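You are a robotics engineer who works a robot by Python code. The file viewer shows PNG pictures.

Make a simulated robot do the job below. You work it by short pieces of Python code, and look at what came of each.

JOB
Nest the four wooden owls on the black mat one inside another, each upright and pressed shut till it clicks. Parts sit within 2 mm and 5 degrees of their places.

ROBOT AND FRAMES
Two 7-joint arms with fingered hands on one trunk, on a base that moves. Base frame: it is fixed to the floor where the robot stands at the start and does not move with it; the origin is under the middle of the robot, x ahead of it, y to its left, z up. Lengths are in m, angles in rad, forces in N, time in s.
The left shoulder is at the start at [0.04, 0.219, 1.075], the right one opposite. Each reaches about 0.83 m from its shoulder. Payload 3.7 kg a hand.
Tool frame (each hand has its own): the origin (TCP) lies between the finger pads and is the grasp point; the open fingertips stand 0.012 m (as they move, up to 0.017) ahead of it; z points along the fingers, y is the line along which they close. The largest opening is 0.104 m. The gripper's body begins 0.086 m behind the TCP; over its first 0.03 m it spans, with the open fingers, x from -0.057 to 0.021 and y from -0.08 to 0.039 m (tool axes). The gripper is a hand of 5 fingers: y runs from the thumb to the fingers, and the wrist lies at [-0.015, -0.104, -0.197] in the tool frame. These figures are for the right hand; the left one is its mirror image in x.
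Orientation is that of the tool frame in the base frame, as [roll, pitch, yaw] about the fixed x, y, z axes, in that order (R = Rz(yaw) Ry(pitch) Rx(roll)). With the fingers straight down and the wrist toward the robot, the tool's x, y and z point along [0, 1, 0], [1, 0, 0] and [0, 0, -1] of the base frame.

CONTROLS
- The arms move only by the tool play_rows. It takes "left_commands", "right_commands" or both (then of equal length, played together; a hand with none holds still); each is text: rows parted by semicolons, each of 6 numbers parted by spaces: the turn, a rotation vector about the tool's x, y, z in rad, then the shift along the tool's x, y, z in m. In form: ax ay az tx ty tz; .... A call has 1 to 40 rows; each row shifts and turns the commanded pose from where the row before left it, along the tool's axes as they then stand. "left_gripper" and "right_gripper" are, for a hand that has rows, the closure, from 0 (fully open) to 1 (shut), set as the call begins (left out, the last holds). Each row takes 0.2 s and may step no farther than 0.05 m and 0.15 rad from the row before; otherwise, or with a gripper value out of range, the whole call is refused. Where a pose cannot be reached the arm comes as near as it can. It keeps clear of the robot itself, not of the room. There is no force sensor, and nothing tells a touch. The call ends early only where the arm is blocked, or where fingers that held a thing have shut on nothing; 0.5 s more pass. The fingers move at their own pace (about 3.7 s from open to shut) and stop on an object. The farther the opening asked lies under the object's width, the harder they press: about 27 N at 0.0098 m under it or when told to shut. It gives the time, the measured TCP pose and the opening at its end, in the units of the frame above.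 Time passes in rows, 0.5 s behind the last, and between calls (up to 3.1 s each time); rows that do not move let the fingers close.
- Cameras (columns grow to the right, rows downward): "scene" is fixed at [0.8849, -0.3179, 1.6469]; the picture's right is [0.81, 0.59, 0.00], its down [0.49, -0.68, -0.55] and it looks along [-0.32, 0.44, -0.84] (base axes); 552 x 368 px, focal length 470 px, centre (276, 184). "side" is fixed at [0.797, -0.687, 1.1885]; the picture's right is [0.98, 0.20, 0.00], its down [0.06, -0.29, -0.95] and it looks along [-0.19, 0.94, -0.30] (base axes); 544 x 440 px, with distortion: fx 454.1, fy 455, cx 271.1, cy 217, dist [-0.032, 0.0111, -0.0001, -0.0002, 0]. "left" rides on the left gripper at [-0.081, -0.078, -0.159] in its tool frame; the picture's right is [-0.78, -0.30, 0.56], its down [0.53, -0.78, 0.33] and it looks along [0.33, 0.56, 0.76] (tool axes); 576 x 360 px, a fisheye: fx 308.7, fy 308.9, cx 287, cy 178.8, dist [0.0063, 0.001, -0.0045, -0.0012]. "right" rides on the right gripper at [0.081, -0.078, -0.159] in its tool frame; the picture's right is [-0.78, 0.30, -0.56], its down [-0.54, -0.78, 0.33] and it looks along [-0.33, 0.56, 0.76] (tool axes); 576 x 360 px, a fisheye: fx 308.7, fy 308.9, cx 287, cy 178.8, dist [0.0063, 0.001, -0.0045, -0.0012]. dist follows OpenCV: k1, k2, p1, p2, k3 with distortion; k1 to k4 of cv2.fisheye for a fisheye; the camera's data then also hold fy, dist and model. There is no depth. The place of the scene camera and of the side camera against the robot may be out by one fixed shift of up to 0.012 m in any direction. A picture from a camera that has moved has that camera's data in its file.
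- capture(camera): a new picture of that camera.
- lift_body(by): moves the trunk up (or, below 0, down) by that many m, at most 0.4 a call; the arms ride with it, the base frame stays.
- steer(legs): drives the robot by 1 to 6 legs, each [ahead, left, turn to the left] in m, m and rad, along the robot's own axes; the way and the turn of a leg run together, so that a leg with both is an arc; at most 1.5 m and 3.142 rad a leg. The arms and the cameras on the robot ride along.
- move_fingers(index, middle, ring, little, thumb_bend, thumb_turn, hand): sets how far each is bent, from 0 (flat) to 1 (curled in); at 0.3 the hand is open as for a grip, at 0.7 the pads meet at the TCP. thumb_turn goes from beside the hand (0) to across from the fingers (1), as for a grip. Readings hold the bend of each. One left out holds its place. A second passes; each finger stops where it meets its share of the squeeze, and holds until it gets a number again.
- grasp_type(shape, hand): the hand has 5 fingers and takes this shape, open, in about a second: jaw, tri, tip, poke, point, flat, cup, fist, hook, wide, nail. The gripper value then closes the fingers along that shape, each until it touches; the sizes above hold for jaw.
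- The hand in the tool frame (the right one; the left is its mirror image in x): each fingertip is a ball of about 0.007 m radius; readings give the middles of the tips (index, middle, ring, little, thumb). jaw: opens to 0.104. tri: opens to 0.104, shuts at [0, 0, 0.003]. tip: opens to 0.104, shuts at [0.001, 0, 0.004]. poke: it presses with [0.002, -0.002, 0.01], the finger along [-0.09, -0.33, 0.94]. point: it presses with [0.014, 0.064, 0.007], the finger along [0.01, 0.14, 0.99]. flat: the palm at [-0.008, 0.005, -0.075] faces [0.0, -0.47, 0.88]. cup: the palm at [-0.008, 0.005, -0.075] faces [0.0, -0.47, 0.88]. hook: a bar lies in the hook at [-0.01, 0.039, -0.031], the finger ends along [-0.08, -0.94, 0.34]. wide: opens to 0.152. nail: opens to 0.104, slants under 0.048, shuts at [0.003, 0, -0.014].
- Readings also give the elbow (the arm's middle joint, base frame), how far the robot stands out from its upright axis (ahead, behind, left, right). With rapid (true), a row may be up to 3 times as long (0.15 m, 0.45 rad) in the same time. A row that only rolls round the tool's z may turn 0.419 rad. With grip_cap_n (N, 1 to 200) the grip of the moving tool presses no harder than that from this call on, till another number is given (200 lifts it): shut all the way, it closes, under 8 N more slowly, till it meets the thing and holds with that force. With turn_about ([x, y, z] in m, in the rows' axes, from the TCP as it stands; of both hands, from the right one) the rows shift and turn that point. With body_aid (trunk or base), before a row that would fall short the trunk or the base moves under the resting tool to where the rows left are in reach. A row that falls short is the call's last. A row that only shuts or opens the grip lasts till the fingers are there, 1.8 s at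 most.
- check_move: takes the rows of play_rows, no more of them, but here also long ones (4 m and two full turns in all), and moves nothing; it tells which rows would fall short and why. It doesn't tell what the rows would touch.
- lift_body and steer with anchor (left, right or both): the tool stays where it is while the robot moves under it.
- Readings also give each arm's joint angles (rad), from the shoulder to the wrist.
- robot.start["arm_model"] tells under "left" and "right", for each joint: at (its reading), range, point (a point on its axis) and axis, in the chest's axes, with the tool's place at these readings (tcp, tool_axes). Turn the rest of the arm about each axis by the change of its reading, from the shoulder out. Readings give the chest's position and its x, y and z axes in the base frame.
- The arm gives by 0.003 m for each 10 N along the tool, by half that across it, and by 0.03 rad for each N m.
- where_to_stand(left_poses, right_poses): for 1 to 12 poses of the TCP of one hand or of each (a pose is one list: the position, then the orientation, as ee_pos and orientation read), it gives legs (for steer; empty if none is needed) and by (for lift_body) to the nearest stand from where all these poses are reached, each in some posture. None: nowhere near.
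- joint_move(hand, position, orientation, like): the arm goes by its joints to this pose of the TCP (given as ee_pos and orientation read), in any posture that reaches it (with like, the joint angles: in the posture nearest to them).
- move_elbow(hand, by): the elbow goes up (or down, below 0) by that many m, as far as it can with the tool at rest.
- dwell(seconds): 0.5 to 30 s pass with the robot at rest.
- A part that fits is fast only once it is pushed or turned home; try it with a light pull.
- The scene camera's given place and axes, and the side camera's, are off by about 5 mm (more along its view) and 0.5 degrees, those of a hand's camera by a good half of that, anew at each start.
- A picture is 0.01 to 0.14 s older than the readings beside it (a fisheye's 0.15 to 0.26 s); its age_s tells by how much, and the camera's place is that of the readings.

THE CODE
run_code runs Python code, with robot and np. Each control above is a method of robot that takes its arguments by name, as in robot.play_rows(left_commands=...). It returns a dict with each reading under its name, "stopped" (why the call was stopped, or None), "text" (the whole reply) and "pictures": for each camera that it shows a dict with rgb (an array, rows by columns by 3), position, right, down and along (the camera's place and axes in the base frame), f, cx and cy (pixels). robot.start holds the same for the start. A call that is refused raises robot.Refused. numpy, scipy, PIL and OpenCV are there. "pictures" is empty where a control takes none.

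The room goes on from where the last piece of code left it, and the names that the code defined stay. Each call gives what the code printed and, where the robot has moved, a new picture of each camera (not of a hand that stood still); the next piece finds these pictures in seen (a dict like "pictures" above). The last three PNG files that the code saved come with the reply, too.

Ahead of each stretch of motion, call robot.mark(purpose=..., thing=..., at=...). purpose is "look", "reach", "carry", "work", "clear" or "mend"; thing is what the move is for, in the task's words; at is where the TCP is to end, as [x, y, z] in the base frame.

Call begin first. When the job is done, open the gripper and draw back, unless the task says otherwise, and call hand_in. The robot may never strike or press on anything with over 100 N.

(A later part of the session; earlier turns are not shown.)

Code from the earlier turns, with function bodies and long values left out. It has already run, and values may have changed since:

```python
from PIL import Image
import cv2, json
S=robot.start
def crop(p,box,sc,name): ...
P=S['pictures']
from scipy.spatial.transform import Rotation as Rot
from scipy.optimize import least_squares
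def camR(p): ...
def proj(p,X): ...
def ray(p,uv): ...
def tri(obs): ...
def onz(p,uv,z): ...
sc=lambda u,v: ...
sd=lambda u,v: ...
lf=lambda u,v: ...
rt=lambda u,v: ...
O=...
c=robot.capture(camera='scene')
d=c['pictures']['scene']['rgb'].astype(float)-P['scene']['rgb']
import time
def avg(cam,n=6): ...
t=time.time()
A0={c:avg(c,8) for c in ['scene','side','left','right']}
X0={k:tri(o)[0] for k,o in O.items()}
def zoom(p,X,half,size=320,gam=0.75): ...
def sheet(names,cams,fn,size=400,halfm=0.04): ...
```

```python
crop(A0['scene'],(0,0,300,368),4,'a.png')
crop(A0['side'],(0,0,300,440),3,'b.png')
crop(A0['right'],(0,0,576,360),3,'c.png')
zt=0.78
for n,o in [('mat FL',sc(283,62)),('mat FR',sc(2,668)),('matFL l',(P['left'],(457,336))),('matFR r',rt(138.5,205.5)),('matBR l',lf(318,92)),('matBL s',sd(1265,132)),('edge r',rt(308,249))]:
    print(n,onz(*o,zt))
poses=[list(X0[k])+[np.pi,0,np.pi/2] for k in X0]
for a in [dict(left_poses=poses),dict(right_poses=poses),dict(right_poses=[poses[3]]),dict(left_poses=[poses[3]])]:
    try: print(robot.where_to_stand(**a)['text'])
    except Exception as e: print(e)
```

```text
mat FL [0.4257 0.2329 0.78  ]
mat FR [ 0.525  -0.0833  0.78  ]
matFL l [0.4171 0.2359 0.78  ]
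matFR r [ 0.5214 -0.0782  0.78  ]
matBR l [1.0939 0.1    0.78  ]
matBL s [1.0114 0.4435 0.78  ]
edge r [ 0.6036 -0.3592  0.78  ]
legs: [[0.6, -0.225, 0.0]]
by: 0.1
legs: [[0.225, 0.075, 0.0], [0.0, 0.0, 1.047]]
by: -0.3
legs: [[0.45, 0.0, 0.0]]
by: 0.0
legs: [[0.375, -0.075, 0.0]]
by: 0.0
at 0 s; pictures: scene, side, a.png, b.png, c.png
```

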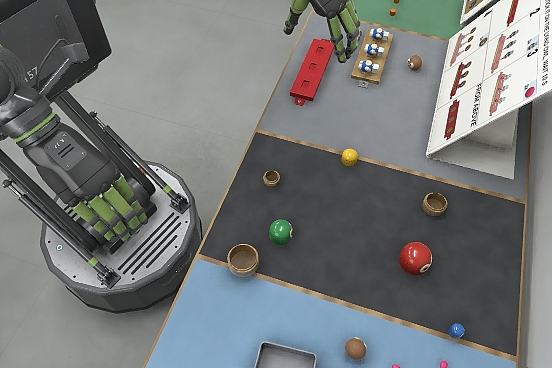

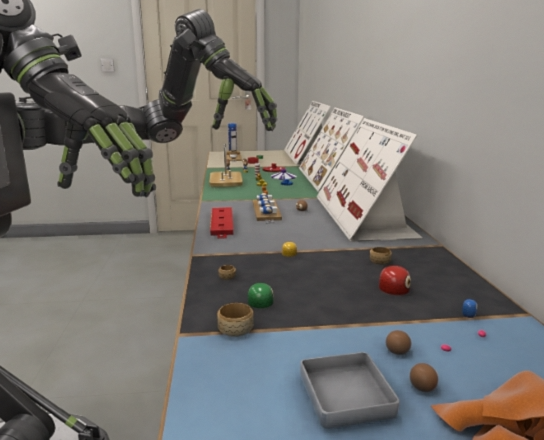

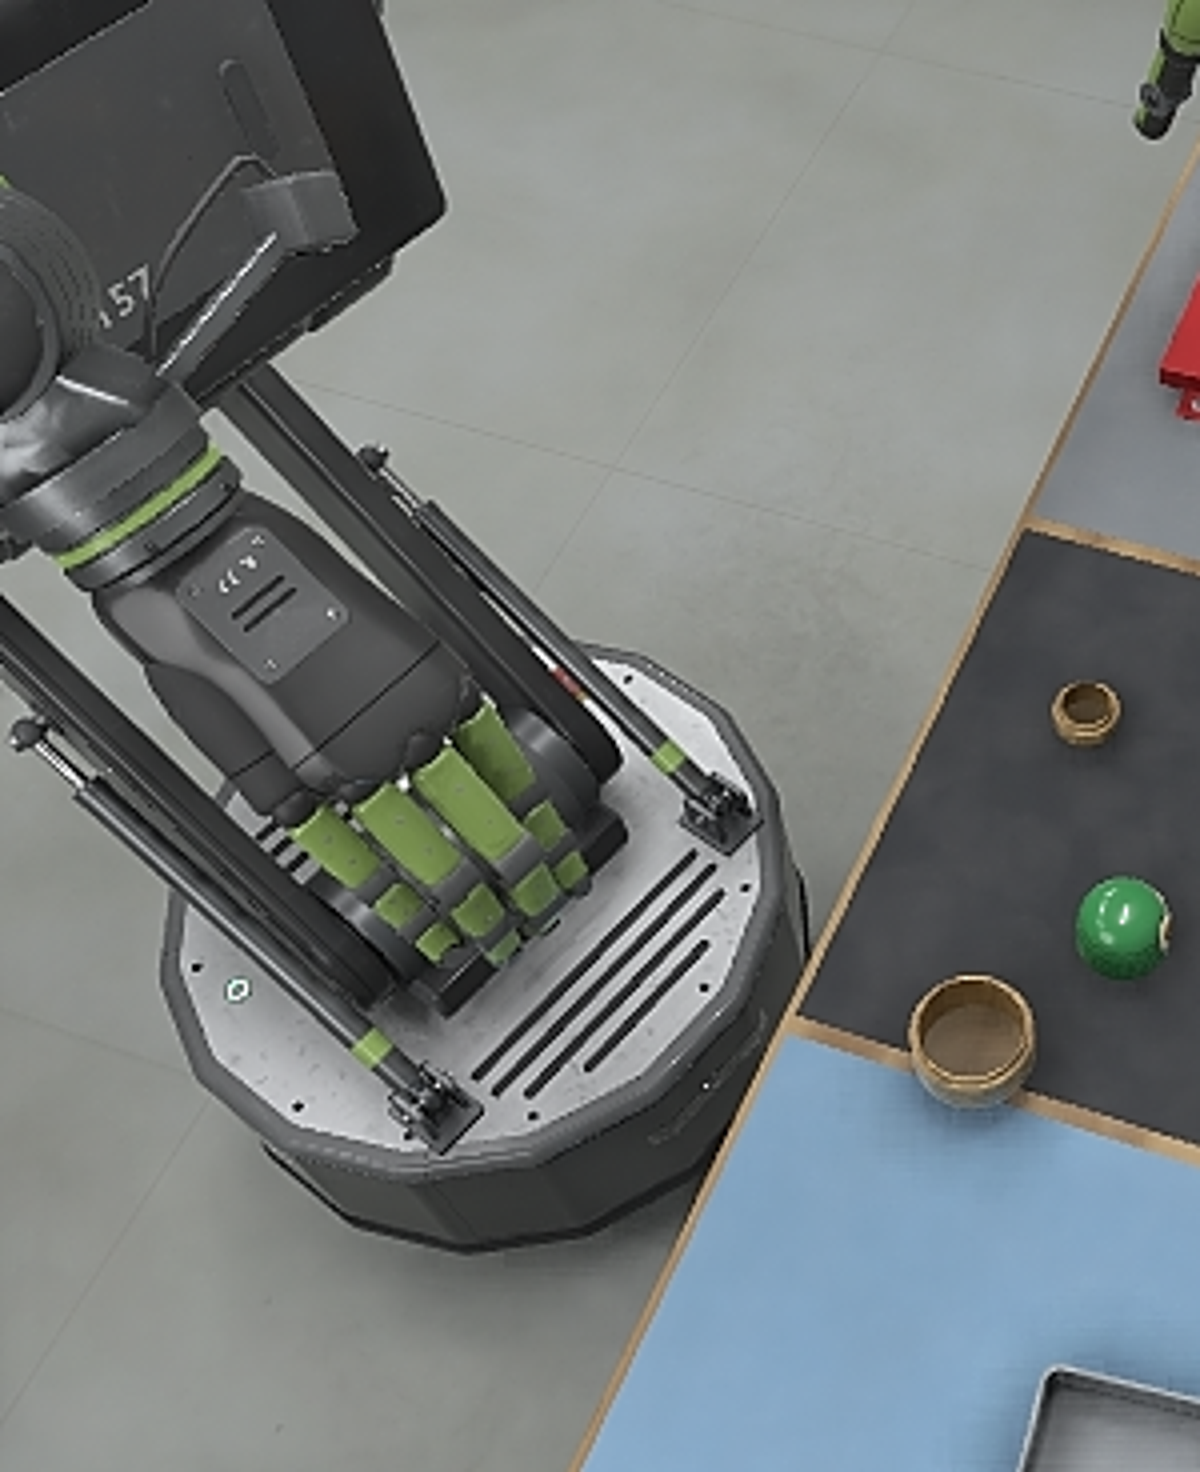

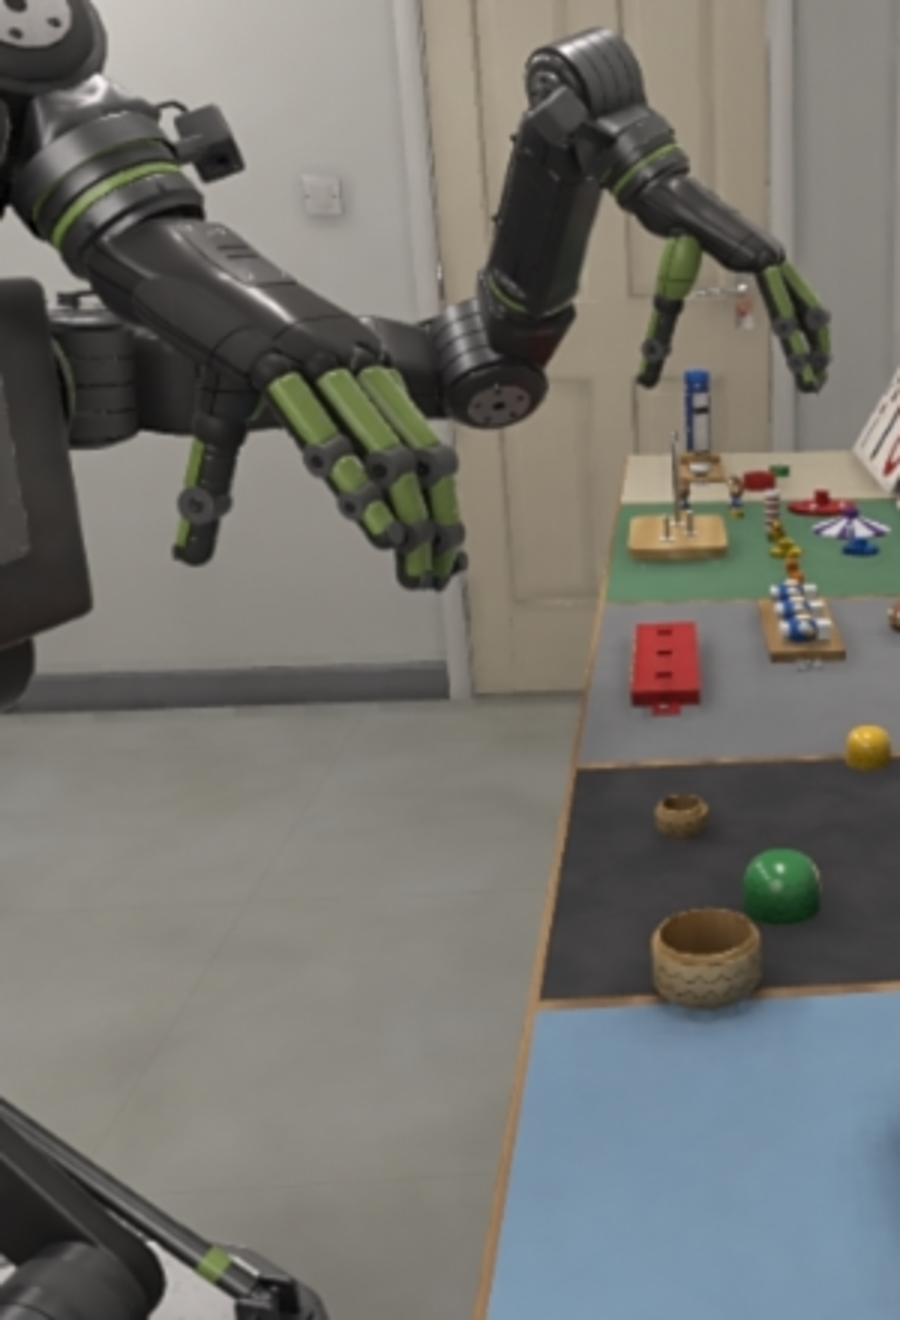

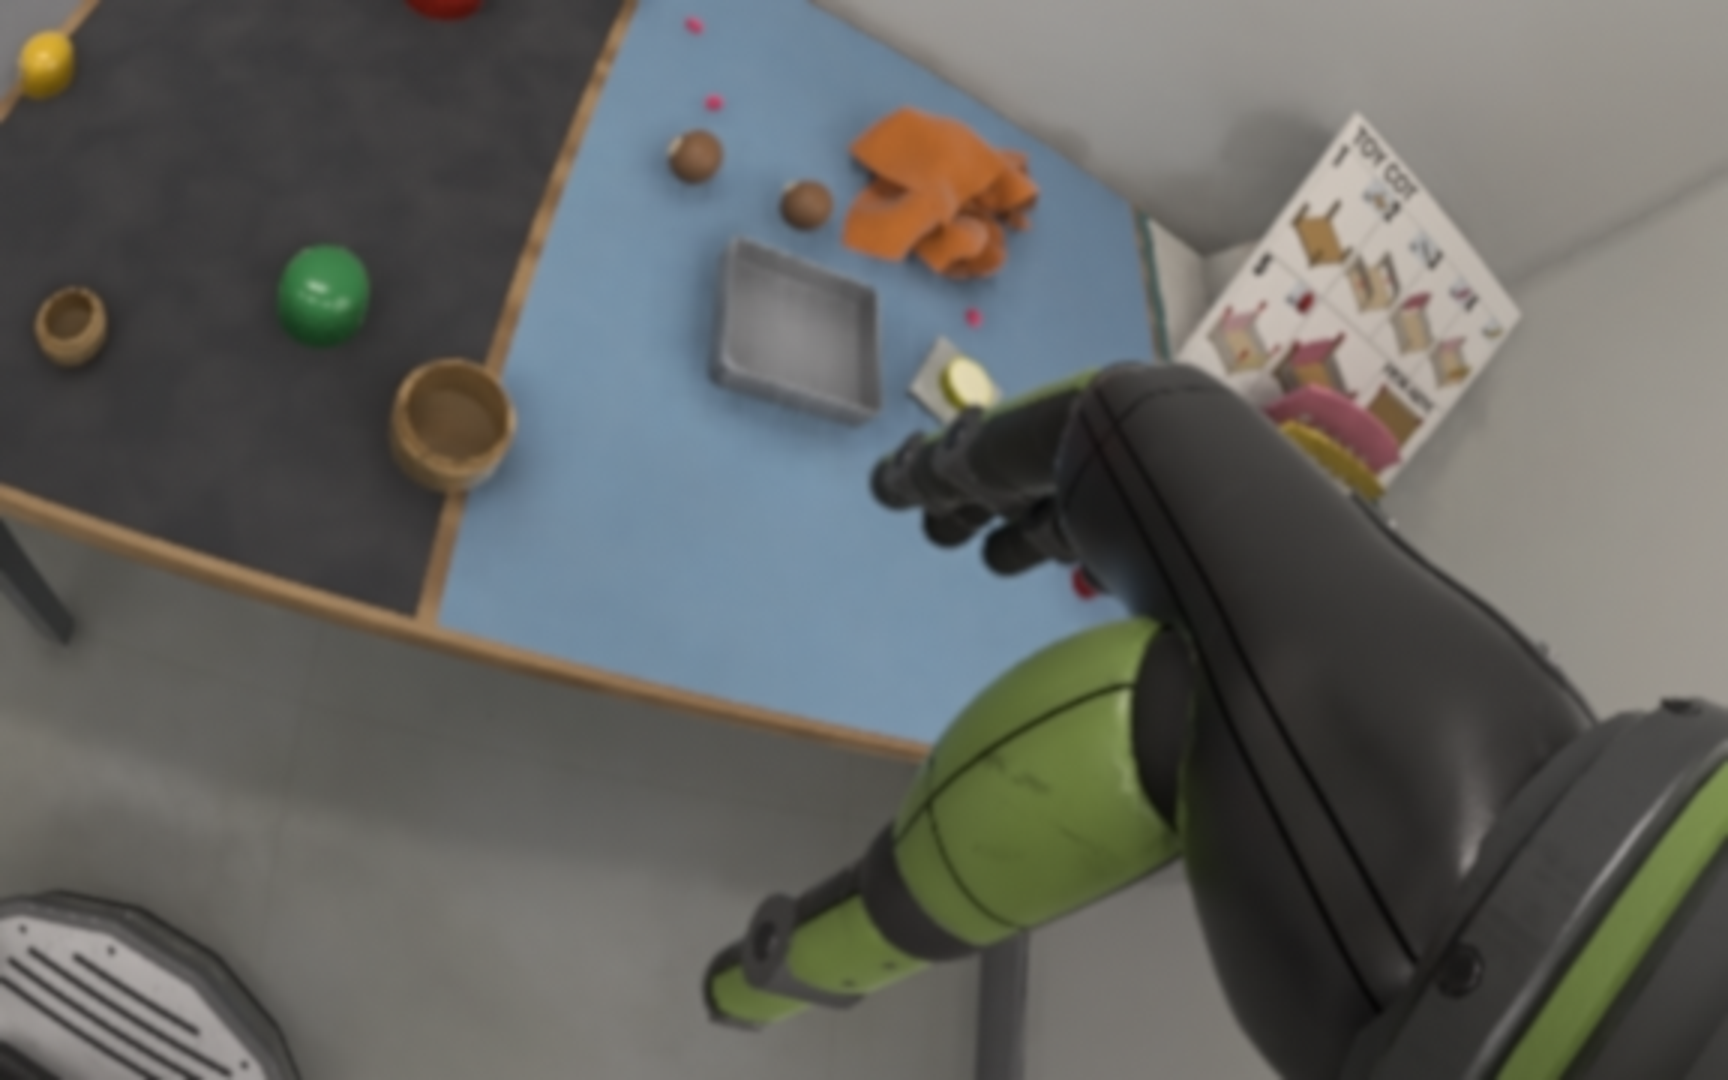

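```python
print('chest corner',tri([(P['scene'],np.array([111,53.])),(P['side'],np.array([30.3,201.5]))]))
print('chest low',tri([(P['scene'],np.array([97,67.])),(P['side'],np.array([9,228.5]))]))
print('leg',onz(P['right'],(22,213),0))
for z in (0,0.2,0.4,0.6): print('leg2',onz(P['right'],(334,355),z),onz(P['right'],(335,315),z))
print('strut foot',tri([(P['scene'],np.array([180,200.])),(P['side'],np.array([95,432]))]))
for z in (0.15,0.2,0.25):
    print(z,[onz(P['scene'],(u/4,v/4),z)[:2] for u,v in [(780,880),(690,1050),(540,1160),(290,1150),(165,970),(730,700)]])
print('floor',[onz(P['scene'],(u/4,v/4),0.02)[:2] for u,v in [(465,1250),(700,1170),(808,930),(350,1220)]])
print('card',onz(*sc(1133,183),zt), tri([(P['side'],np.array([416,134.])),(P['left'],np.array([153,92.]))]))
AM=S['arm_model']
def fk(h,q):
    m=AM[h]; R=np.eye(3); t=np.zeros(3); pts=[]; axs=[]
    for i in range(7):
        a=np.array(m['axis'][i]); a=a/np.linalg.norm(a); p=np.array(m['point'][i])
        pts.append(R@p+t); axs.append(R@a)
        Ri=cv2.Rodrigues(a*(q[i]-m['at'][i]))[0]
        t=R@(p-Ri@p)+t; R=R@Ri
    return R@np.array(m['tcp'])+t, R@np.array(m['tool_axes']).T, np.array(pts), np.array(axs)
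print(fk('right',[0,0,0,0,0,0,0])[:3])
print(fk('left',[0,0,0,0,0,0,0])[:3])
```

```text
chest corner (array([0.108 , 0.1259, 0.9325]), [array([-0.2196, -0.0959]), array([0.2343, 0.0931])])
chest low (array([0.0551, 0.1097, 0.8738]), [array([0.3672, 0.1539]), array([-0.4098, -0.1527])])
leg [0.4711 0.3153 0.    ]
leg2 [ 0.5357 -1.2017  0.    ] [ 0.7363 -1.1359  0.    ]
leg2 [ 0.5121 -1.0168  0.2   ] [ 0.6794 -0.9619  0.2   ]
leg2 [ 0.4884 -0.8319  0.4   ] [ 0.6224 -0.7879  0.4   ]
leg2 [ 0.4647 -0.647   0.6   ] [ 0.5655 -0.6139  0.6   ]
strut foot (array([0.1579, 0.1501, 0.3131]), [array([1.6843, 0.9004]), array([-2.3711, -0.6641])])
0.15 [array([0.1628, 0.1756]), array([0.2107, 0.0052]), array([ 0.1775, -0.1405]), array([ 0.0031, -0.2566]), array([-0.2149, -0.2106]), array([-0.0074,  0.296 ])]
0.2 [array([0.1869, 0.1591]), array([ 0.2332, -0.0056]), array([ 0.2011, -0.1464]), array([ 0.0325, -0.2587]), array([-0.1782, -0.2142]), array([0.0224, 0.2755])]
0.25 [array([0.211 , 0.1427]), array([ 0.2557, -0.0164]), array([ 0.2247, -0.1523]), array([ 0.062 , -0.2607]), array([-0.1415, -0.2178]), array([0.0522, 0.255 ])]
floor [array([ 0.1221, -0.2223]), array([ 0.239 , -0.0471]), array([0.1587, 0.1929]), array([ 0.0199, -0.2634])]
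card [0.7845 0.4054 0.78  ] (array([0.9202, 0.4509, 1.0496]), [array([-1.2462,  2.6403]), array([-2.9299, -2.3211])])
(array([ 0.0043, -0.2042, -0.8299]), array([[-0.0002,  0.7998, -0.6002],
       [ 1.    ,  0.0004,  0.0002],
       [ 0.0004, -0.6002, -0.7998]]), array([[ 0.0378, -0.151 ,  0.0006],
       [ 0.0378, -0.2195,  0.0006],
       [ 0.038 , -0.2195, -0.0946],
       [ 0.0585, -0.2195, -0.3166],
       [ 0.0387, -0.2194, -0.4103],
       [ 0.0391, -0.2194, -0.6094],
       [ 0.0392, -0.2193, -0.6644]]))
(array([ 0.0044,  0.204 , -0.8296]), array([[ 0.0001,  0.7999, -0.6002],
       [ 1.    ,  0.0001,  0.0003],
       [ 0.0003, -0.6002, -0.7999]]), array([[ 0.0378,  0.1503,  0.0007],
       [ 0.0378,  0.2188,  0.0007],
       [ 0.038 ,  0.2188, -0.0944],
       [ 0.0585,  0.2189, -0.3164],
       [ 0.0388,  0.2189, -0.4101],
       [ 0.0392,  0.219 , -0.6091],
       [ 0.0394,  0.219 , -0.6642]]))
at 0 s; pictures: none, as the robot has not moved
```

```python
from scipy.ndimage import map_coordinates
TH=np.linspace(0,2*np.pi,96,endpoint=False); CS=np.c_[np.cos(TH),np.sin(TH)]
par={'zt':0.78}
for k in X0: par[k+'.x'],par[k+'.y']=X0[k][:2]
for k,R,H in [('red',.031,.048),('green',.0245,.039),('yellow',.018,.030)]: par.update({k+'.R':R,k+'.H':H,k+'.n':3.,k+'.m':2.5})
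for k,R,hs in [('cL',.031,.031),('cM',.0245,.025),('cS',.018,.019)]: par.update({k+'.R':R,k+'.hs':hs,k+'.lip':.004,k+'.dl':.003,k+'.di':.0045,k+'.a':.2,k+'.k':3.})
par.update({'blue.R':.0125,'blue.H':.020,'blue.hs':.014,'blue.n':3.,'blue.m':2.5,'blue.a':.2,'blue.k':3.})
for c in ['scene','side','left','right']:
    for i in range(6): par[f'{c}.{i}']=0.
    par[c+'.b']=0.
def prof(k,par,part='out'):
    g=lambda s:par[k+'.'+s]
    if part=='in': return np.array([[g('R')-g('di'),g('hs')+g('lip')]])
    out=[]; z0=0
    if k[0]=='c' or k=='blue':
        u=np.linspace(1,0,8); out.append(np.c_[g('R')*(1-g('a')*u**g('k')),g('hs')*(1-u)]); z0=g('hs')
    if k[0]=='c': out.append([[g('R')-g('dl'),z0+g('lip')]])
    else:
        a=np.r_[0,.03,.08,np.linspace(.15,np.pi/2-.02,20)]; out.append(np.c_[g('R')*np.cos(a)**(2/g('m')),z0+g('H')*np.sin(a)**(2/g('n'))])
    return np.vstack(out)
def surf(pr):
    return np.concatenate([pr[:,None,0:1]*CS[None],np.repeat(pr[:,None,1:2],len(CS),1)],2).reshape(-1,3)
def corr(p,cam,par):
    q=dict(p); R=camR(p); d=np.array([par[f'{cam}.{i}'] for i in range(6)])
    q['position']=p['position']+R@d[:3]; R2=R@cv2.Rodrigues(d[3:])[0]
    q['right'],q['down'],q['along']=R2.T; return q
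def pos(k,par): return np.array([par[k+'.x'],par[k+'.y'],par['zt']])
def lin(p): return p['rgbf'] if 'rgbf' in p else p['rgb'].astype(np.float32)
def edges(p,uv,rng=2.5,n=48,part='out',minc=12,w=1.6):
    ph=np.linspace(0,2*np.pi,n,endpoint=False)
    hull=uv[cv2.convexHull(uv.astype(np.float32),returnPoints=False)[:,0]]
    hull=np.vstack([hull,hull[:1]]); seg=np.diff(hull,axis=0); L=np.linalg.norm(seg,axis=1); s=np.r_[0,np.cumsum(L)]
    ss=(np.arange(n)+.5)/n*s[-1]; ii=np.searchsorted(s,ss)-1
    C=hull[ii]+seg[ii]*((ss-s[ii])/L[ii])[:,None]; N=np.c_[seg[ii,1],-seg[ii,0]]/L[ii,None]
    N*=np.sign(((C-hull.mean(0))*N).sum(1))[:,None]
    im=lin(p); t=np.arange(-rng-2.5,rng+2.51,.1); E=[]
    for c,nn in zip(C,N):
        if not(4<c[0]<im.shape[1]-5 and 4<c[1]<im.shape[0]-5): continue
        tt=np.array([-nn[1],nn[0]]); v=0
        for o in (-.7,0,.7):
            pts=(c+o*tt+t[:,None]*nn).astype(np.float32)
            v=v+cv2.remap(im,pts[None,:,0],pts[None,:,1],cv2.INTER_CUBIC,borderMode=cv2.BORDER_REPLICATE)[0]/3
        y=v.mean(1,keepdims=True); v=y+2.0*(v-y)
        g=np.zeros_like(v); g[5:-5]=v[10:]-v[:-10]
        m=np.linalg.norm(g,axis=1) if part=='out' else np.maximum(g.mean(1),0)*1.73
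        sel=np.abs(t)<=rng; i=np.argmax(m*sel*np.exp(-.5*(t/(rng*1.2))**2))
        if m[i]<minc or abs(t[i])>rng-.15: continue
        gp=np.maximum(g@g[i]/np.linalg.norm(g[i])-.5*m[i],0)*(np.abs(t-t[i])<w)
        if gp.sum()<=0: continue
        E.append(np.r_[c+nn*(gp@t)/gp.sum(),nn,m[i]])
    return np.array(E).reshape(-1,5)
def resid(uv,E): return (E[:,:2]*E[:,2:4]).sum(1)-(uv@E[:,2:4].T).max(0)
sig={}
for c in ['scene','side']:
    for i in range(6): sig[f'{c}.{i}']=[.007,.007,.01,.008,.008,.008][i]
for c in ['left','right']:
    for i in range(6): sig[f'{c}.{i}']=[.0025,.0025,.004,.005,.005,.005][i]
for c in ['scene','side','left','right']: sig[c+'.b']=.2
for k in par:
    e=k.split('.')[-1]
    if k not in sig: sig[k]={'n':.7,'m':.7,'k':.7,'a':.1,'lip':.002,'dl':.001,'di':.002}.get(e,.05)
par0=dict(par)
# rough point based start
keys=[k for k in par if k.split('.')[-1] in '012345xy' or k=='zt']
def f(x):
    q=dict(par); q.update(zip(keys,x)); r=[]
    for k,o in O.items():
        Sx=surf(prof(k,q))+pos(k,q)
        for (p,uv),c in zip(o,['scene','side','left','right']):
            u=proj(corr(p,c,q),Sx); r+=list(((u.max(0)+u.min(0))/2-uv)/.4)
    return np.r_[r,[(q[k]-par0[k])/sig[k] for k in keys]]
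r=least_squares(f,[par[k] for k in keys],x_scale=.001); par.update(zip(keys,r.x)); print(r.cost,{k:round(par[k],4) for k in keys})
views=[dict(cam=c,p=A0[c],objs=[k for k in X0 if not(c=='right' and k in('red','blue'))]) for c in A0]
def get_edges(v,par,rng):
    v['E']={}; q=corr(v['p'],v['cam'],par)
    for k in v['objs']:
        for part in (['out','in'] if k[0]=='c' else ['out']):
            E=edges(v['p'],proj(q,surf(prof(k,par,part))+pos(k,par)),rng,part=part)
            if 'mask' in v and len(E): E=E[~v['mask'][np.round(E[:,1]).astype(int),np.round(E[:,0]).astype(int)]]
            if len(E)>5: v['E'][k,part]=E
def block(v,k,part,q):
    E=v['E'][k,part]; X=surf(prof(k,q,part))+pos(k,q)
    return (resid(proj(corr(v['p'],v['cam'],q),X),E)-q[v['cam']+'.b']*(1 if part=='out' else -1))/v.get('s',.4)
def ba(views,par,its=4,keys=None):
    keys=keys or list(par); ix={k:i for i,k in enumerate(keys)}; sg=np.array([sig[k] for k in keys])
    for it in range(its):
        Hs=np.diag(1/sg**2); g=np.array([par[k]-par0[k] for k in keys])/sg**2
        for v in views:
            al=[]
            for (k,part) in v['E']:
                ks=[a for a in keys if a=='zt' or a.split('.')[0] in (k,v['cam'])]
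                r0=block(v,k,part,par); J=[]
                for a in ks:
                    h=1e-3 if sig[a]>.06 else 2e-5; q=dict(par); q[a]+=h; J.append((block(v,k,part,q)-r0)/h)
                J=np.array(J).T; w=1/(1+r0**2); I=[ix[a] for a in ks]
                Hs[np.ix_(I,I)]+=J.T@(J*w[:,None]); g[I]+=J.T@(w*r0); al+=list(r0*v.get('s',.4))
            v['mad']=np.median(np.abs(al))
        dx=-np.linalg.solve(Hs,g)
        for k,d in zip(keys,dx): par[k]+=d
    return dict(zip(keys,np.sqrt(np.diag(np.linalg.inv(Hs)))))
def report(par,sd_):
    gs={}
    for k in par: gs.setdefault(k.split('.')[0],[]).append(f"{k.split('.')[-1]}={par[k]:.4f}({sd_.get(k,0):.4f})")
    for g in gs: print(g,' '.join(gs[g]))
for rng in (2.5,1.5,1.2):
    for v in views: get_edges(v,par,rng)
    sd_=ba(views,par)
report(par,sd_); print([v['mad'] for v in views])
def overlay(v,k,par,size=300,halfm=None):
    q=corr(v['p'],v['cam'],par); X=pos(k,par)+[0,0,prof(k,par)[:,1].max()/2]
    im,M=zoom(q,X,(halfm or par[k+'.R']*1.6)*q['f']/np.linalg.norm(X-q['position']),size); im=im.copy()
    for part in (['out','in'] if k[0]=='c' else ['out']):
        uv=proj(q,surf(prof(k,par,part))+pos(k,par))@M[:,:2].T+M[:,2]
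        cv2.polylines(im,[(cv2.convexHull(uv.astype(np.float32))*16).astype(np.int32)],True,(0,255,255),1,cv2.LINE_AA,4)
        for e in v.get('E',{}).get((k,part),[]): cv2.circle(im,tuple(int(a) for a in np.round(M[:,:2]@e[:2]+M[:,2])),1,(255,0,255),-1)
    return im
Image.fromarray(np.vstack([np.hstack([overlay(v,k,par,240) for k in X0]) for v in views])).save('a.png')
```

```text
21.994704811881274 {'zt': np.float64(0.7754), 'yellow.x': np.float64(0.6423), 'yellow.y': np.float64(0.298), 'green.x': np.float64(0.6272), 'green.y': np.float64(0.0498), 'red.x': np.float64(0.8773), 'red.y': np.float64(0.1589), 'blue.x': np.float64(1.0014), 'blue.y': np.float64(0.0725), 'cS.x': np.float64(0.533), 'cS.y': np.float64(0.1451), 'cM.x': np.float64(0.8522), 'cM.y': np.float64(0.2936), 'cL.x': np.float64(0.6043), 'cL.y': np.float64(-0.0457), 'scene.0': np.float64(-0.0032), 'scene.1': np.float64(-0.0054), 'scene.2': np.float64(0.0028), 'scene.3': np.float64(-0.0027), 'scene.4': np.float64(0.0019), 'scene.5': np.float64(0.0019), 'side.0': np.float64(-0.0041), 'side.1': np.float64(0.0043), 'side.2': np.float64(-0.0069), 'side.3': np.float64(-0.0067), 'side.4': np.float64(0.0027), 'side.5': np.float64(0.0009), 'left.0': np.float64(-0.0019), 'left.1': np.float64(-0.0011), 'left.2': np.float64(0.0007), 'left.3': np.float64(0.0009), 'left.4': np.float64(-0.0007), 'left.5': np.float64(-0.0035), 'right.0': np.float64(-0.0002), 'right.1': np.float64(0.001), 'right.2': np.float64(0.002), 'right.3': np.float64(-0.0035), 'right.4': np.float64(0.0015), 'right.5': np.float64(-0.0076)}
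zt zt=0.7820(0.0040)
yellow x=0.6410(0.0026) y=0.2955(0.0028) R=0.0169(0.0002) H=0.0268(0.0007) n=4.3936(0.4888) m=3.2869(0.6077)
green x=0.6264(0.0024) y=0.0507(0.0019) R=0.0237(0.0002) H=0.0340(0.0009) n=3.8832(0.3521) m=2.7279(0.5257)
red x=0.8741(0.0037) y=0.1579(0.0024) R=0.0296(0.0003) H=0.0420(0.0009) n=4.2378(0.3942) m=3.1288(0.5503)
blue x=0.9979(0.0044) y=0.0728(0.0024) R=0.0114(0.0002) H=0.0106(0.0021) hs=0.0177(0.0020) n=2.8776(0.6534) m=2.3237(0.6629) a=0.2013(0.0245) k=2.9220(0.5744)
cS x=0.5335(0.0021) y=0.1452(0.0021) R=0.0179(0.0002) hs=0.0163(0.0004) lip=0.0034(0.0003) dl=0.0045(0.0007) di=0.0052(0.0002) a=0.1948(0.0161) k=2.6432(0.3851)
cM x=0.8501(0.0036) y=0.2929(0.0029) R=0.0237(0.0003) hs=0.0232(0.0005) lip=0.0030(0.0004) dl=0.0046(0.0007) di=0.0051(0.0003) a=0.1285(0.0118) k=3.1005(0.5632)
cL x=0.6050(0.0023) y=-0.0450(0.0019) R=0.0298(0.0003) hs=0.0272(0.0006) lip=0.0042(0.0005) dl=0.0022(0.0003) di=0.0049(0.0003) a=0.0500(0.0068) k=3.0979(0.6215)
scene 0=-0.0050(0.0031) 1=-0.0013(0.0030) 2=0.0082(0.0049) 3=0.0036(0.0018) 4=0.0041(0.0026) 5=-0.0019(0.0025) b=-0.0110(0.0584)
side 0=-0.0012(0.0031) 1=0.0023(0.0031) 2=-0.0015(0.0055) 3=-0.0045(0.0011) 4=-0.0010(0.0027) 5=0.0007(0.0012) b=0.0810(0.0514)
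left 0=-0.0013(0.0021) 1=-0.0006(0.0020) 2=0.0016(0.0024) 3=0.0045(0.0021) 4=-0.0019(0.0019) 5=-0.0057(0.0023) b=-0.0883(0.0680)
right 0=0.0005(0.0019) 1=0.0005(0.0019) 2=-0.0002(0.0024) 3=-0.0036(0.0026) 4=0.0022(0.0026) 5=-0.0026(0.0023) b=0.0612(0.0735)
[np.float64(0.12986328596731767), np.float64(0.14917076551927422), np.float64(0.16759482308653392), np.float64(0.15454558610192998)]
at 0 s; pictures: a.png
```

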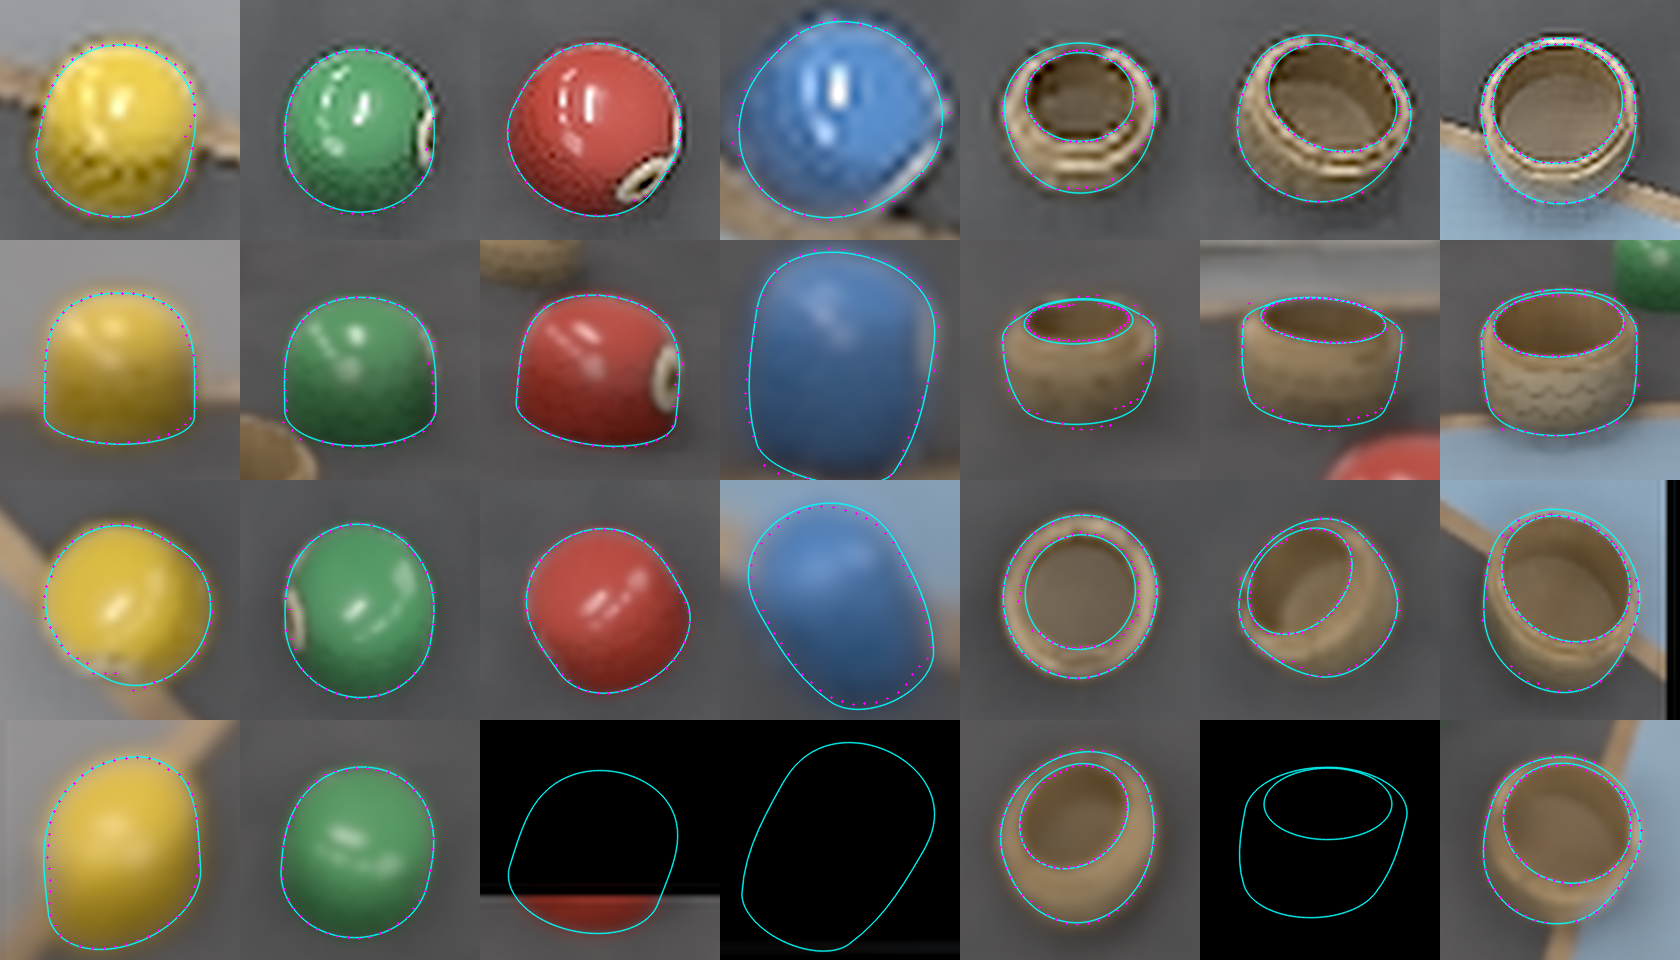

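```python
PSI=0.305
RT=Rot.from_euler('z',PSI).as_matrix()
def Rdown(yaw): return Rot.from_euler('xyz',[np.pi,0,np.pi/2+yaw]).as_matrix()
TB={k:RT.T@pos(k,par) for k in X0}; print(TB)
def ik(h,p,R,q0,wn=0.02,its=80):
    q=np.array(q0,float); rg=np.array(AM[h]['range']); mid=rg.mean(1); hw=(rg[:,1]-rg[:,0])/2
    for i in range(its):
        t,Rc,pts,ax=fk(h,q)
        e=np.r_[p-t,.3*cv2.Rodrigues(R@Rc.T)[0].ravel()]
        J=np.vstack([np.cross(ax,t-pts).T,.3*ax.T]); Jp=J.T@np.linalg.inv(J@J.T+1e-4*np.eye(6))
        u=(q-mid)/hw
        dq=Jp@e+(np.eye(7)-Jp@J)@(-wn*5*u**3 if i<its-8 else 0*u)
        q=np.clip(q+dq*min(1,.3/np.abs(dq).max()),rg[:,0],rg[:,1])
    return q,np.linalg.norm(e),pts
def chestd(x):
    d=np.maximum(np.abs(x-np.array([0,0,-.04]))-np.array([.11,.135,.16]),0); return np.linalg.norm(d,axis=-1)
for d0,l0 in [(0.28,-0.06)]:
  for h,k,yaws in [('right','blue',[0,10]),('right','cS',[50,70,90]),('right','green',[20,40,60]),('right','cM',[20,30]),('right','cL',[0,30,50,70]),('right','red',[10,30]),('left','yellow',[0,-20,-40]),('left','cS',[-40,-60,-80]),('left','cM',[-10,-25]),('left','green',[-40,-60]),('left','cL',[-50,-70]),('left','red',[-20,-40])]:
    for y in yaws:
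        p=TB[k]+[-d0,-l0,0.02-1.074]
        q,e,pts=ik(h,p,Rdown(np.radians(y)),AM[h]['at']); rg=np.array(AM[h]['range'])
        print(h,k,y,'err %.4f'%e,np.round(q,2),'marg %.2f'%np.minimum(q-rg[:,0],rg[:,1]-q).min(),'elb',np.round(pts[3],2),'chest %.3f'%chestd(np.linspace(pts[3],pts[5],10)).min())
```

```text
{'yellow': array([0.7002, 0.0894, 0.782 ]), 'green': array([ 0.6127, -0.1398,  0.782 ]), 'red': array([ 0.8812, -0.1119,  0.782 ]), 'blue': array([ 0.9737, -0.2302,  0.782 ]), 'cS': array([ 0.5525, -0.0217,  0.782 ]), 'cM': array([0.8988, 0.0241, 0.782 ]), 'cL': array([ 0.5636, -0.2246,  0.782 ])}
right blue 0 err 0.0000 [ 1.51  0.4  -1.75  0.98 -1.95  0.86 -2.36] marg 0.64 elb [ 0.34 -0.32 -0.02] chest 0.296
right blue 10 err 0.0000 [ 1.49  0.42 -1.69  0.95 -1.83  0.81 -2.65] marg 0.35 elb [ 0.33 -0.33 -0.03] chest 0.298
right cS 50 err 0.0000 [ 1.46  0.37 -1.81  2.41 -2.48  1.26 -1.81] marg 0.10 elb [ 0.34 -0.32 -0.04] chest 0.107
right cS 70 err 0.0000 [ 1.45  0.47 -1.78  2.35 -2.3   0.98 -2.29] marg 0.17 elb [ 0.33 -0.35 -0.04] chest 0.141
right cS 90 err 0.0000 [ 1.56  0.48 -1.86  2.24 -1.95  0.72 -2.83] marg 0.17 elb [ 0.33 -0.35 -0.01] chest 0.177
right green 20 err 0.0000 [ 1.36  0.74 -1.72  2.49 -2.54  1.44 -1.66] marg 0.02 elb [ 0.28 -0.42 -0.05] chest 0.130
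right green 40 err 0.0000 [ 1.24  0.88 -1.56  2.45 -2.42  1.18 -2.16] marg 0.06 elb [ 0.24 -0.45 -0.07] chest 0.154
code7:14: RuntimeWarning: divide by zero encountered in scalar divide
  q=np.clip(q+dq*min(1,.3/np.abs(dq).max()),rg[:,0],rg[:,1])
right green 60 err 0.0000 [ 1.3   0.94 -1.59  2.36 -2.14  0.93 -2.66] marg 0.15 elb [ 0.23 -0.46 -0.05] chest 0.188
right cM 20 err 0.0000 [ 1.54 -0.01 -1.81  1.   -1.96  0.88 -2.26] marg 0.39 elb [ 0.35 -0.2  -0.01] chest 0.252
right cM 30 err 0.0000 [ 1.52  0.02 -1.77  0.98 -1.86  0.81 -2.53] marg 0.42 elb [ 0.35 -0.21 -0.02] chest 0.255
right cL 0 err 0.1135 [ 1.2   1.02 -1.7   2.51 -2.69  1.69 -1.44] marg 0.00 elb [ 0.21 -0.48 -0.07] chest 0.139
right cL 30 err 0.0915 [ 0.78  1.28 -1.2   2.51 -2.52  1.18 -2.2 ] marg 0.00 elb [ 0.12 -0.52 -0.07] chest 0.176
right cL 50 err 0.0377 [ 0.83  1.34 -1.19  2.51 -2.2   0.93 -2.7 ] marg 0.00 elb [ 0.11 -0.52 -0.06] chest 0.187
right cL 70 err 0.0728 [ 1.27  1.34 -1.59  2.46 -1.8   0.79 -3.  ] marg 0.00 elb [ 0.13 -0.52 -0.03] chest 0.202
right red 10 err 0.0000 [ 1.55  0.39 -1.79  1.42 -2.14  0.97 -2.03] marg 0.72 elb [ 0.34 -0.32 -0.01] chest 0.294
right red 30 err 0.0000 [ 1.53  0.44 -1.75  1.38 -1.92  0.79 -2.55] marg 0.45 elb [ 0.33 -0.34 -0.02] chest 0.301
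left yellow 0 err 0.0000 [ 0.98  0.84 -1.21  2.28  0.59 -1.57  1.28] marg 0.24 elb [ 0.23  0.44 -0.12] chest 0.205
left yellow -20 err 0.0000 [ 0.89  0.92 -1.08  2.25  0.73 -1.32  0.86] marg 0.26 elb [ 0.2   0.46 -0.12] chest 0.224
left yellow -40 err 0.0000 [ 0.84  0.97 -0.99  2.17  0.99 -1.14  0.39] marg 0.34 elb [ 0.19  0.47 -0.12] chest 0.252
left cS -40 err 0.0336 [ 0.93  0.65 -1.38  2.51  0.55 -1.55  1.03] marg 0.00 elb [ 0.25  0.4  -0.15] chest 0.110
left cS -60 err 0.0041 [ 0.9   0.75 -1.26  2.51  0.79 -1.31  0.59] marg 0.00 elb [ 0.23  0.42 -0.15] chest 0.126
left cS -80 err 0.0000 [ 0.9   0.77 -1.2   2.42  1.1  -1.18  0.11] marg 0.10 elb [ 0.23  0.43 -0.14] chest 0.159
left cM -10 err 0.0000 [ 1.15  0.4  -1.14  1.37  0.72 -1.23  0.72] marg 0.78 elb [ 0.31  0.32 -0.11] chest 0.279
left cM -25 err 0.0000 [ 1.13  0.42 -1.09  1.33  0.89 -1.13  0.37] marg 0.82 elb [ 0.31  0.33 -0.12] chest 0.281
left green -40 err 0.0000 [ 1.16  0.26 -1.5   2.16  0.63 -1.48  1.13] marg 0.35 elb [ 0.32  0.28 -0.12] chest 0.152
left green -60 err 0.0000 [ 1.12  0.34 -1.41  2.12  0.8  -1.27  0.68] marg 0.39 elb [ 0.31  0.31 -0.13] chest 0.183
left cL -50 err 0.0000 [ 1.2  -0.01 -1.58  2.02  0.65 -1.44  1.12] marg 0.39 elb [ 0.33  0.2  -0.11] chest 0.118
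left cL -70 err 0.0000 [ 1.17  0.07 -1.51  1.99  0.82 -1.24  0.68] marg 0.47 elb [ 0.33  0.22 -0.12] chest 0.152
left red -20 err 0.0000 [ 1.21  0.11 -1.24  1.21  0.73 -1.19  0.71] marg 0.51 elb [ 0.34  0.23 -0.1 ] chest 0.248
left red -40 err 0.0000 [ 1.2   0.14 -1.17  1.15  0.95 -1.08  0.23] marg 0.54 elb [ 0.34  0.24 -0.11] chest 0.251
at 0 s; pictures: none, as the robot has not moved
```

```python
import warnings; warnings.filterwarnings('ignore')
for d0,l0 in [(0.26,-0.09),(0.275,-0.10)]:
  print(d0,l0)
  for h,k,yaws in [('right','blue',[0,10]),('right','cS',[45,60,75]),('right','yellow',[40,60]),('right','cM',[25,35]),('left','cM',[-10,-25]),('left','green',[-35,-50]),('left','cL',[-45,-60,-75]),('left','red',[-20,-40])]:
    for y in yaws:
        p=TB[k]+[-d0,-l0,0.025-1.074]
        q,e,pts=ik(h,p,Rdown(np.radians(y)),AM[h]['at']); rg=np.array(AM[h]['range'])
        print(h,k,y,'err %.4f'%e,np.round(q,2),'marg %.2f'%np.minimum(q-rg[:,0],rg[:,1]-q).min(),'elb',np.round(pts[3],2),'chest %.3f'%chestd(np.linspace(pts[3],pts[5],10)).min(),'ws %.3f'%np.linalg.norm(pts[5]-pts[1]))
import inspect
print([m for m in dir(robot) if not m.startswith('_')])
```

```text
0.26 -0.09
right blue 0 err 0.0000 [ 1.51  0.26 -1.74  0.78 -1.89  0.86 -2.44] marg 0.56 elb [ 0.35 -0.28 -0.02] chest 0.280 ws 0.579
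right blue 10 err 0.0000 [ 1.48  0.28 -1.67  0.76 -1.78  0.82 -2.73] marg 0.28 elb [ 0.35 -0.29 -0.03] chest 0.282 ws 0.582
right cS 45 err 0.0000 [ 1.55  0.24 -1.84  2.29 -2.42  1.25 -1.68] marg 0.22 elb [ 0.35 -0.28 -0.01] chest 0.119 ws 0.288
right cS 60 err 0.0000 [ 1.5   0.34 -1.79  2.27 -2.35  1.07 -2.05] marg 0.25 elb [ 0.34 -0.31 -0.02] chest 0.143 ws 0.296
right cS 75 err 0.0000 [ 1.55  0.38 -1.82  2.21 -2.16  0.85 -2.41] marg 0.31 elb [ 0.34 -0.32 -0.01] chest 0.170 ws 0.312
right yellow 40 err 0.0000 [ 1.61 -0.06 -1.84  1.54 -2.13  0.95 -1.99] marg 0.34 elb [ 0.35 -0.18  0.01] chest 0.246 ws 0.467
right yellow 60 err 0.0000 [ 1.59 -0.   -1.82  1.48 -1.9   0.76 -2.51] marg 0.40 elb [ 0.36 -0.2   0.  ] chest 0.252 ws 0.477
right cM 25 err 0.0000 [ 1.5  -0.16 -1.74  0.7  -1.83  0.84 -2.56] marg 0.24 elb [ 0.35 -0.15 -0.03] chest 0.237 ws 0.586
right cM 35 err 0.0000 [ 1.47 -0.14 -1.67  0.66 -1.73  0.81 -2.87] marg 0.13 elb [ 0.35 -0.15 -0.03] chest 0.238 ws 0.590
left cM -10 err 0.0000 [ 1.16  0.42 -1.1   1.3   0.77 -1.19  0.61] marg 0.81 elb [ 0.31  0.33 -0.11] chest 0.283 ws 0.511
left cM -25 err 0.0000 [ 1.15  0.43 -1.04  1.24  0.94 -1.12  0.25] marg 0.83 elb [ 0.31  0.34 -0.11] chest 0.284 ws 0.520
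left green -35 err 0.0000 [ 1.17  0.35 -1.47  2.19  0.65 -1.49  1.15] marg 0.33 elb [ 0.32  0.31 -0.12] chest 0.166 ws 0.316
left green -50 err 0.0000 [ 1.13  0.41 -1.4   2.16  0.76 -1.33  0.81] marg 0.35 elb [ 0.31  0.33 -0.12] chest 0.187 ws 0.323
left cL -45 err 0.0000 [ 1.22  0.08 -1.56  2.08  0.66 -1.47  1.17] marg 0.43 elb [ 0.34  0.22 -0.11] chest 0.130 ws 0.344
left cL -60 err 0.0000 [ 1.19  0.15 -1.5   2.06  0.76 -1.31  0.84] marg 0.45 elb [ 0.33  0.25 -0.12] chest 0.154 ws 0.349
left cL -75 err 0.0000 [ 1.16  0.18 -1.45  2.01  0.93 -1.19  0.48] marg 0.51 elb [ 0.33  0.26 -0.12] chest 0.181 ws 0.362
left red -20 err 0.0000 [ 1.22  0.15 -1.2   1.17  0.76 -1.17  0.62] marg 0.55 elb [ 0.34  0.25 -0.1 ] chest 0.254 ws 0.531
left red -40 err 0.0000 [ 1.21  0.17 -1.12  1.09  1.   -1.08  0.12] marg 0.57 elb [ 0.34  0.25 -0.1 ] chest 0.255 ws 0.543
0.275 -0.1
right blue 0 err 0.0000 [ 1.52  0.3  -1.76  0.91 -1.94  0.88 -2.33] marg 0.67 elb [ 0.35 -0.29 -0.02] chest 0.285 ws 0.566
right blue 10 err 0.0000 [ 1.5   0.32 -1.71  0.89 -1.84  0.82 -2.6 ] marg 0.40 elb [ 0.34 -0.3  -0.02] chest 0.287 ws 0.568
right cS 45 err 0.0000 [ 1.57  0.17 -1.86  2.3  -2.43  1.27 -1.6 ] marg 0.21 elb [ 0.35 -0.26 -0.  ] chest 0.104 ws 0.286
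right cS 60 err 0.0000 [ 1.51  0.28 -1.8   2.28 -2.37  1.1  -1.98] marg 0.23 elb [ 0.35 -0.29 -0.02] chest 0.128 ws 0.292
right cS 75 err 0.0000 [ 1.54  0.33 -1.82  2.23 -2.21  0.89 -2.33] marg 0.29 elb [ 0.34 -0.3  -0.01] chest 0.155 ws 0.306
right yellow 40 err 0.0000 [ 1.61 -0.09 -1.84  1.56 -2.15  0.98 -1.94] marg 0.31 elb [ 0.35 -0.17  0.01] chest 0.242 ws 0.463
right yellow 60 err 0.0000 [ 1.59 -0.03 -1.83  1.51 -1.94  0.77 -2.44] marg 0.37 elb [ 0.35 -0.19  0.  ] chest 0.249 ws 0.472
right cM 25 err 0.0000 [ 1.51 -0.15 -1.77  0.79 -1.87  0.85 -2.47] marg 0.26 elb [ 0.35 -0.15 -0.02] chest 0.239 ws 0.578
right cM 35 err 0.0000 [ 1.49 -0.12 -1.71  0.76 -1.76  0.81 -2.76] marg 0.25 elb [ 0.35 -0.16 -0.03] chest 0.240 ws 0.581
left cM -10 err 0.0000 [ 1.14  0.48 -1.1   1.39  0.77 -1.21  0.65] marg 0.79 elb [ 0.31  0.35 -0.11] chest 0.289 ws 0.495
left cM -25 err 0.0000 [ 1.12  0.49 -1.05  1.33  0.94 -1.13  0.28] marg 0.88 elb [ 0.3   0.35 -0.11] chest 0.291 ws 0.504
left green -35 err 0.0000 [ 1.16  0.38 -1.48  2.25  0.63 -1.51  1.18] marg 0.26 elb [ 0.32  0.32 -0.12] chest 0.151 ws 0.299
left green -50 err 0.0000 [ 1.11  0.44 -1.4   2.23  0.74 -1.35  0.84] marg 0.28 elb [ 0.3   0.34 -0.13] chest 0.172 ws 0.305
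left cL -45 err 0.0000 [ 1.22  0.09 -1.58  2.14  0.65 -1.5   1.22] marg 0.37 elb [ 0.34  0.23 -0.11] chest 0.115 ws 0.327
left cL -60 err 0.0000 [ 1.18  0.16 -1.52  2.13  0.74 -1.34  0.89] marg 0.39 elb [ 0.33  0.25 -0.12] chest 0.139 ws 0.332
left cL -75 err 0.0000 [ 1.16  0.21 -1.46  2.08  0.91 -1.21  0.53] marg 0.44 elb [ 0.33  0.26 -0.12] chest 0.166 ws 0.344
left red -20 err 0.0000 [ 1.2   0.21 -1.21  1.28  0.76 -1.2   0.67] marg 0.61 elb [ 0.33  0.27 -0.1 ] chest 0.260 ws 0.513
left red -40 err 0.0000 [ 1.19  0.23 -1.14  1.2   0.99 -1.1   0.17] marg 0.63 elb [ 0.33  0.27 -0.11] chest 0.261 ws 0.525
['Refused', 'start']
at 0 s; pictures: none, as the robot has not moved
```

```python
def show(r,hs=('left','right')):
    print('t',r['time_s'],'stopped',r['stopped'],'base',r.get('robot x, y, heading'),'chest',r.get('chest position'))
    for h in hs: print(h,r[h+'_ee_pos'],r[h+'_orientation'],'w',r[h+'_width'],r[h+'_shape'],'\n  bend',r[h+'_bend'],'\n  tips',np.array(r[h+'_fingertips']).tolist(),'\n  q',r[h+'_joint angles'],'elbow',r[h+'_elbow'])
robot.mark(purpose='reach',thing='smallest (blue) owl',at=[float(a) for a in RT@np.array([0.747,-0.257,1.047])])
r=robot.steer(legs=[[0.286,-0.047,0.305]]); print(r['text'])
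```

```text
time_s: 2.6
left_ee_pos: [0.7166, 0.4066, 1.0761]
left_orientation: [-3.138, 0.0, 1.867]
left_width: 0.1034
left_shape: jaw
left_bend: [0.3, 0.3, 0.3, 0.3, 0.3, 0.97]
left_fingertips: [[-0.0052, 0.0582, 0.0034], [0.0109, 0.0591, 0.0042], [0.0294, 0.0599, -0.0002], [0.0434, 0.0564, -0.0188], [0.0005, -0.0601, 0.0022]]
left_joint angles: [1.477, 0.74, -0.714, 1.632, 1.044, -1.866, 0.579]
left_elbow: [0.4237, 0.4802, 1.0676]
right_ee_pos: [0.7776, -0.0296, 1.0469]
right_orientation: [-3.14, 0.0, 1.867]
right_width: 0.1037
right_shape: jaw
right_bend: [0.3, 0.3, 0.3, 0.3, 0.3, 0.97]
right_fingertips: [[0.0058, 0.0576, 0.0036], [-0.0106, 0.0585, 0.0043], [-0.0285, 0.059, 0.0004], [-0.0425, 0.0577, -0.0183], [-0.0006, -0.0583, 0.0019]]
right_joint angles: [1.52, 0.695, -0.888, 1.976, -1.995, 1.925, -2.119]
right_elbow: [0.6756, -0.3166, 1.0742]
trunk travel left (down, up): [-0.312, 0.159]
robot x, y, heading: [0.2761, -0.0083, 0.298]
stands out: [0.618, 0.392, 0.503, 0.486]
chest position: [0.2792, -0.0058, 1.0753]
chest axes: [[0.9568, 0.2907, -0.0028], [-0.2907, 0.9568, -0.0002], [0.0026, 0.001, 1.0]]
at 3 s; pictures: scene, right, left, side
```

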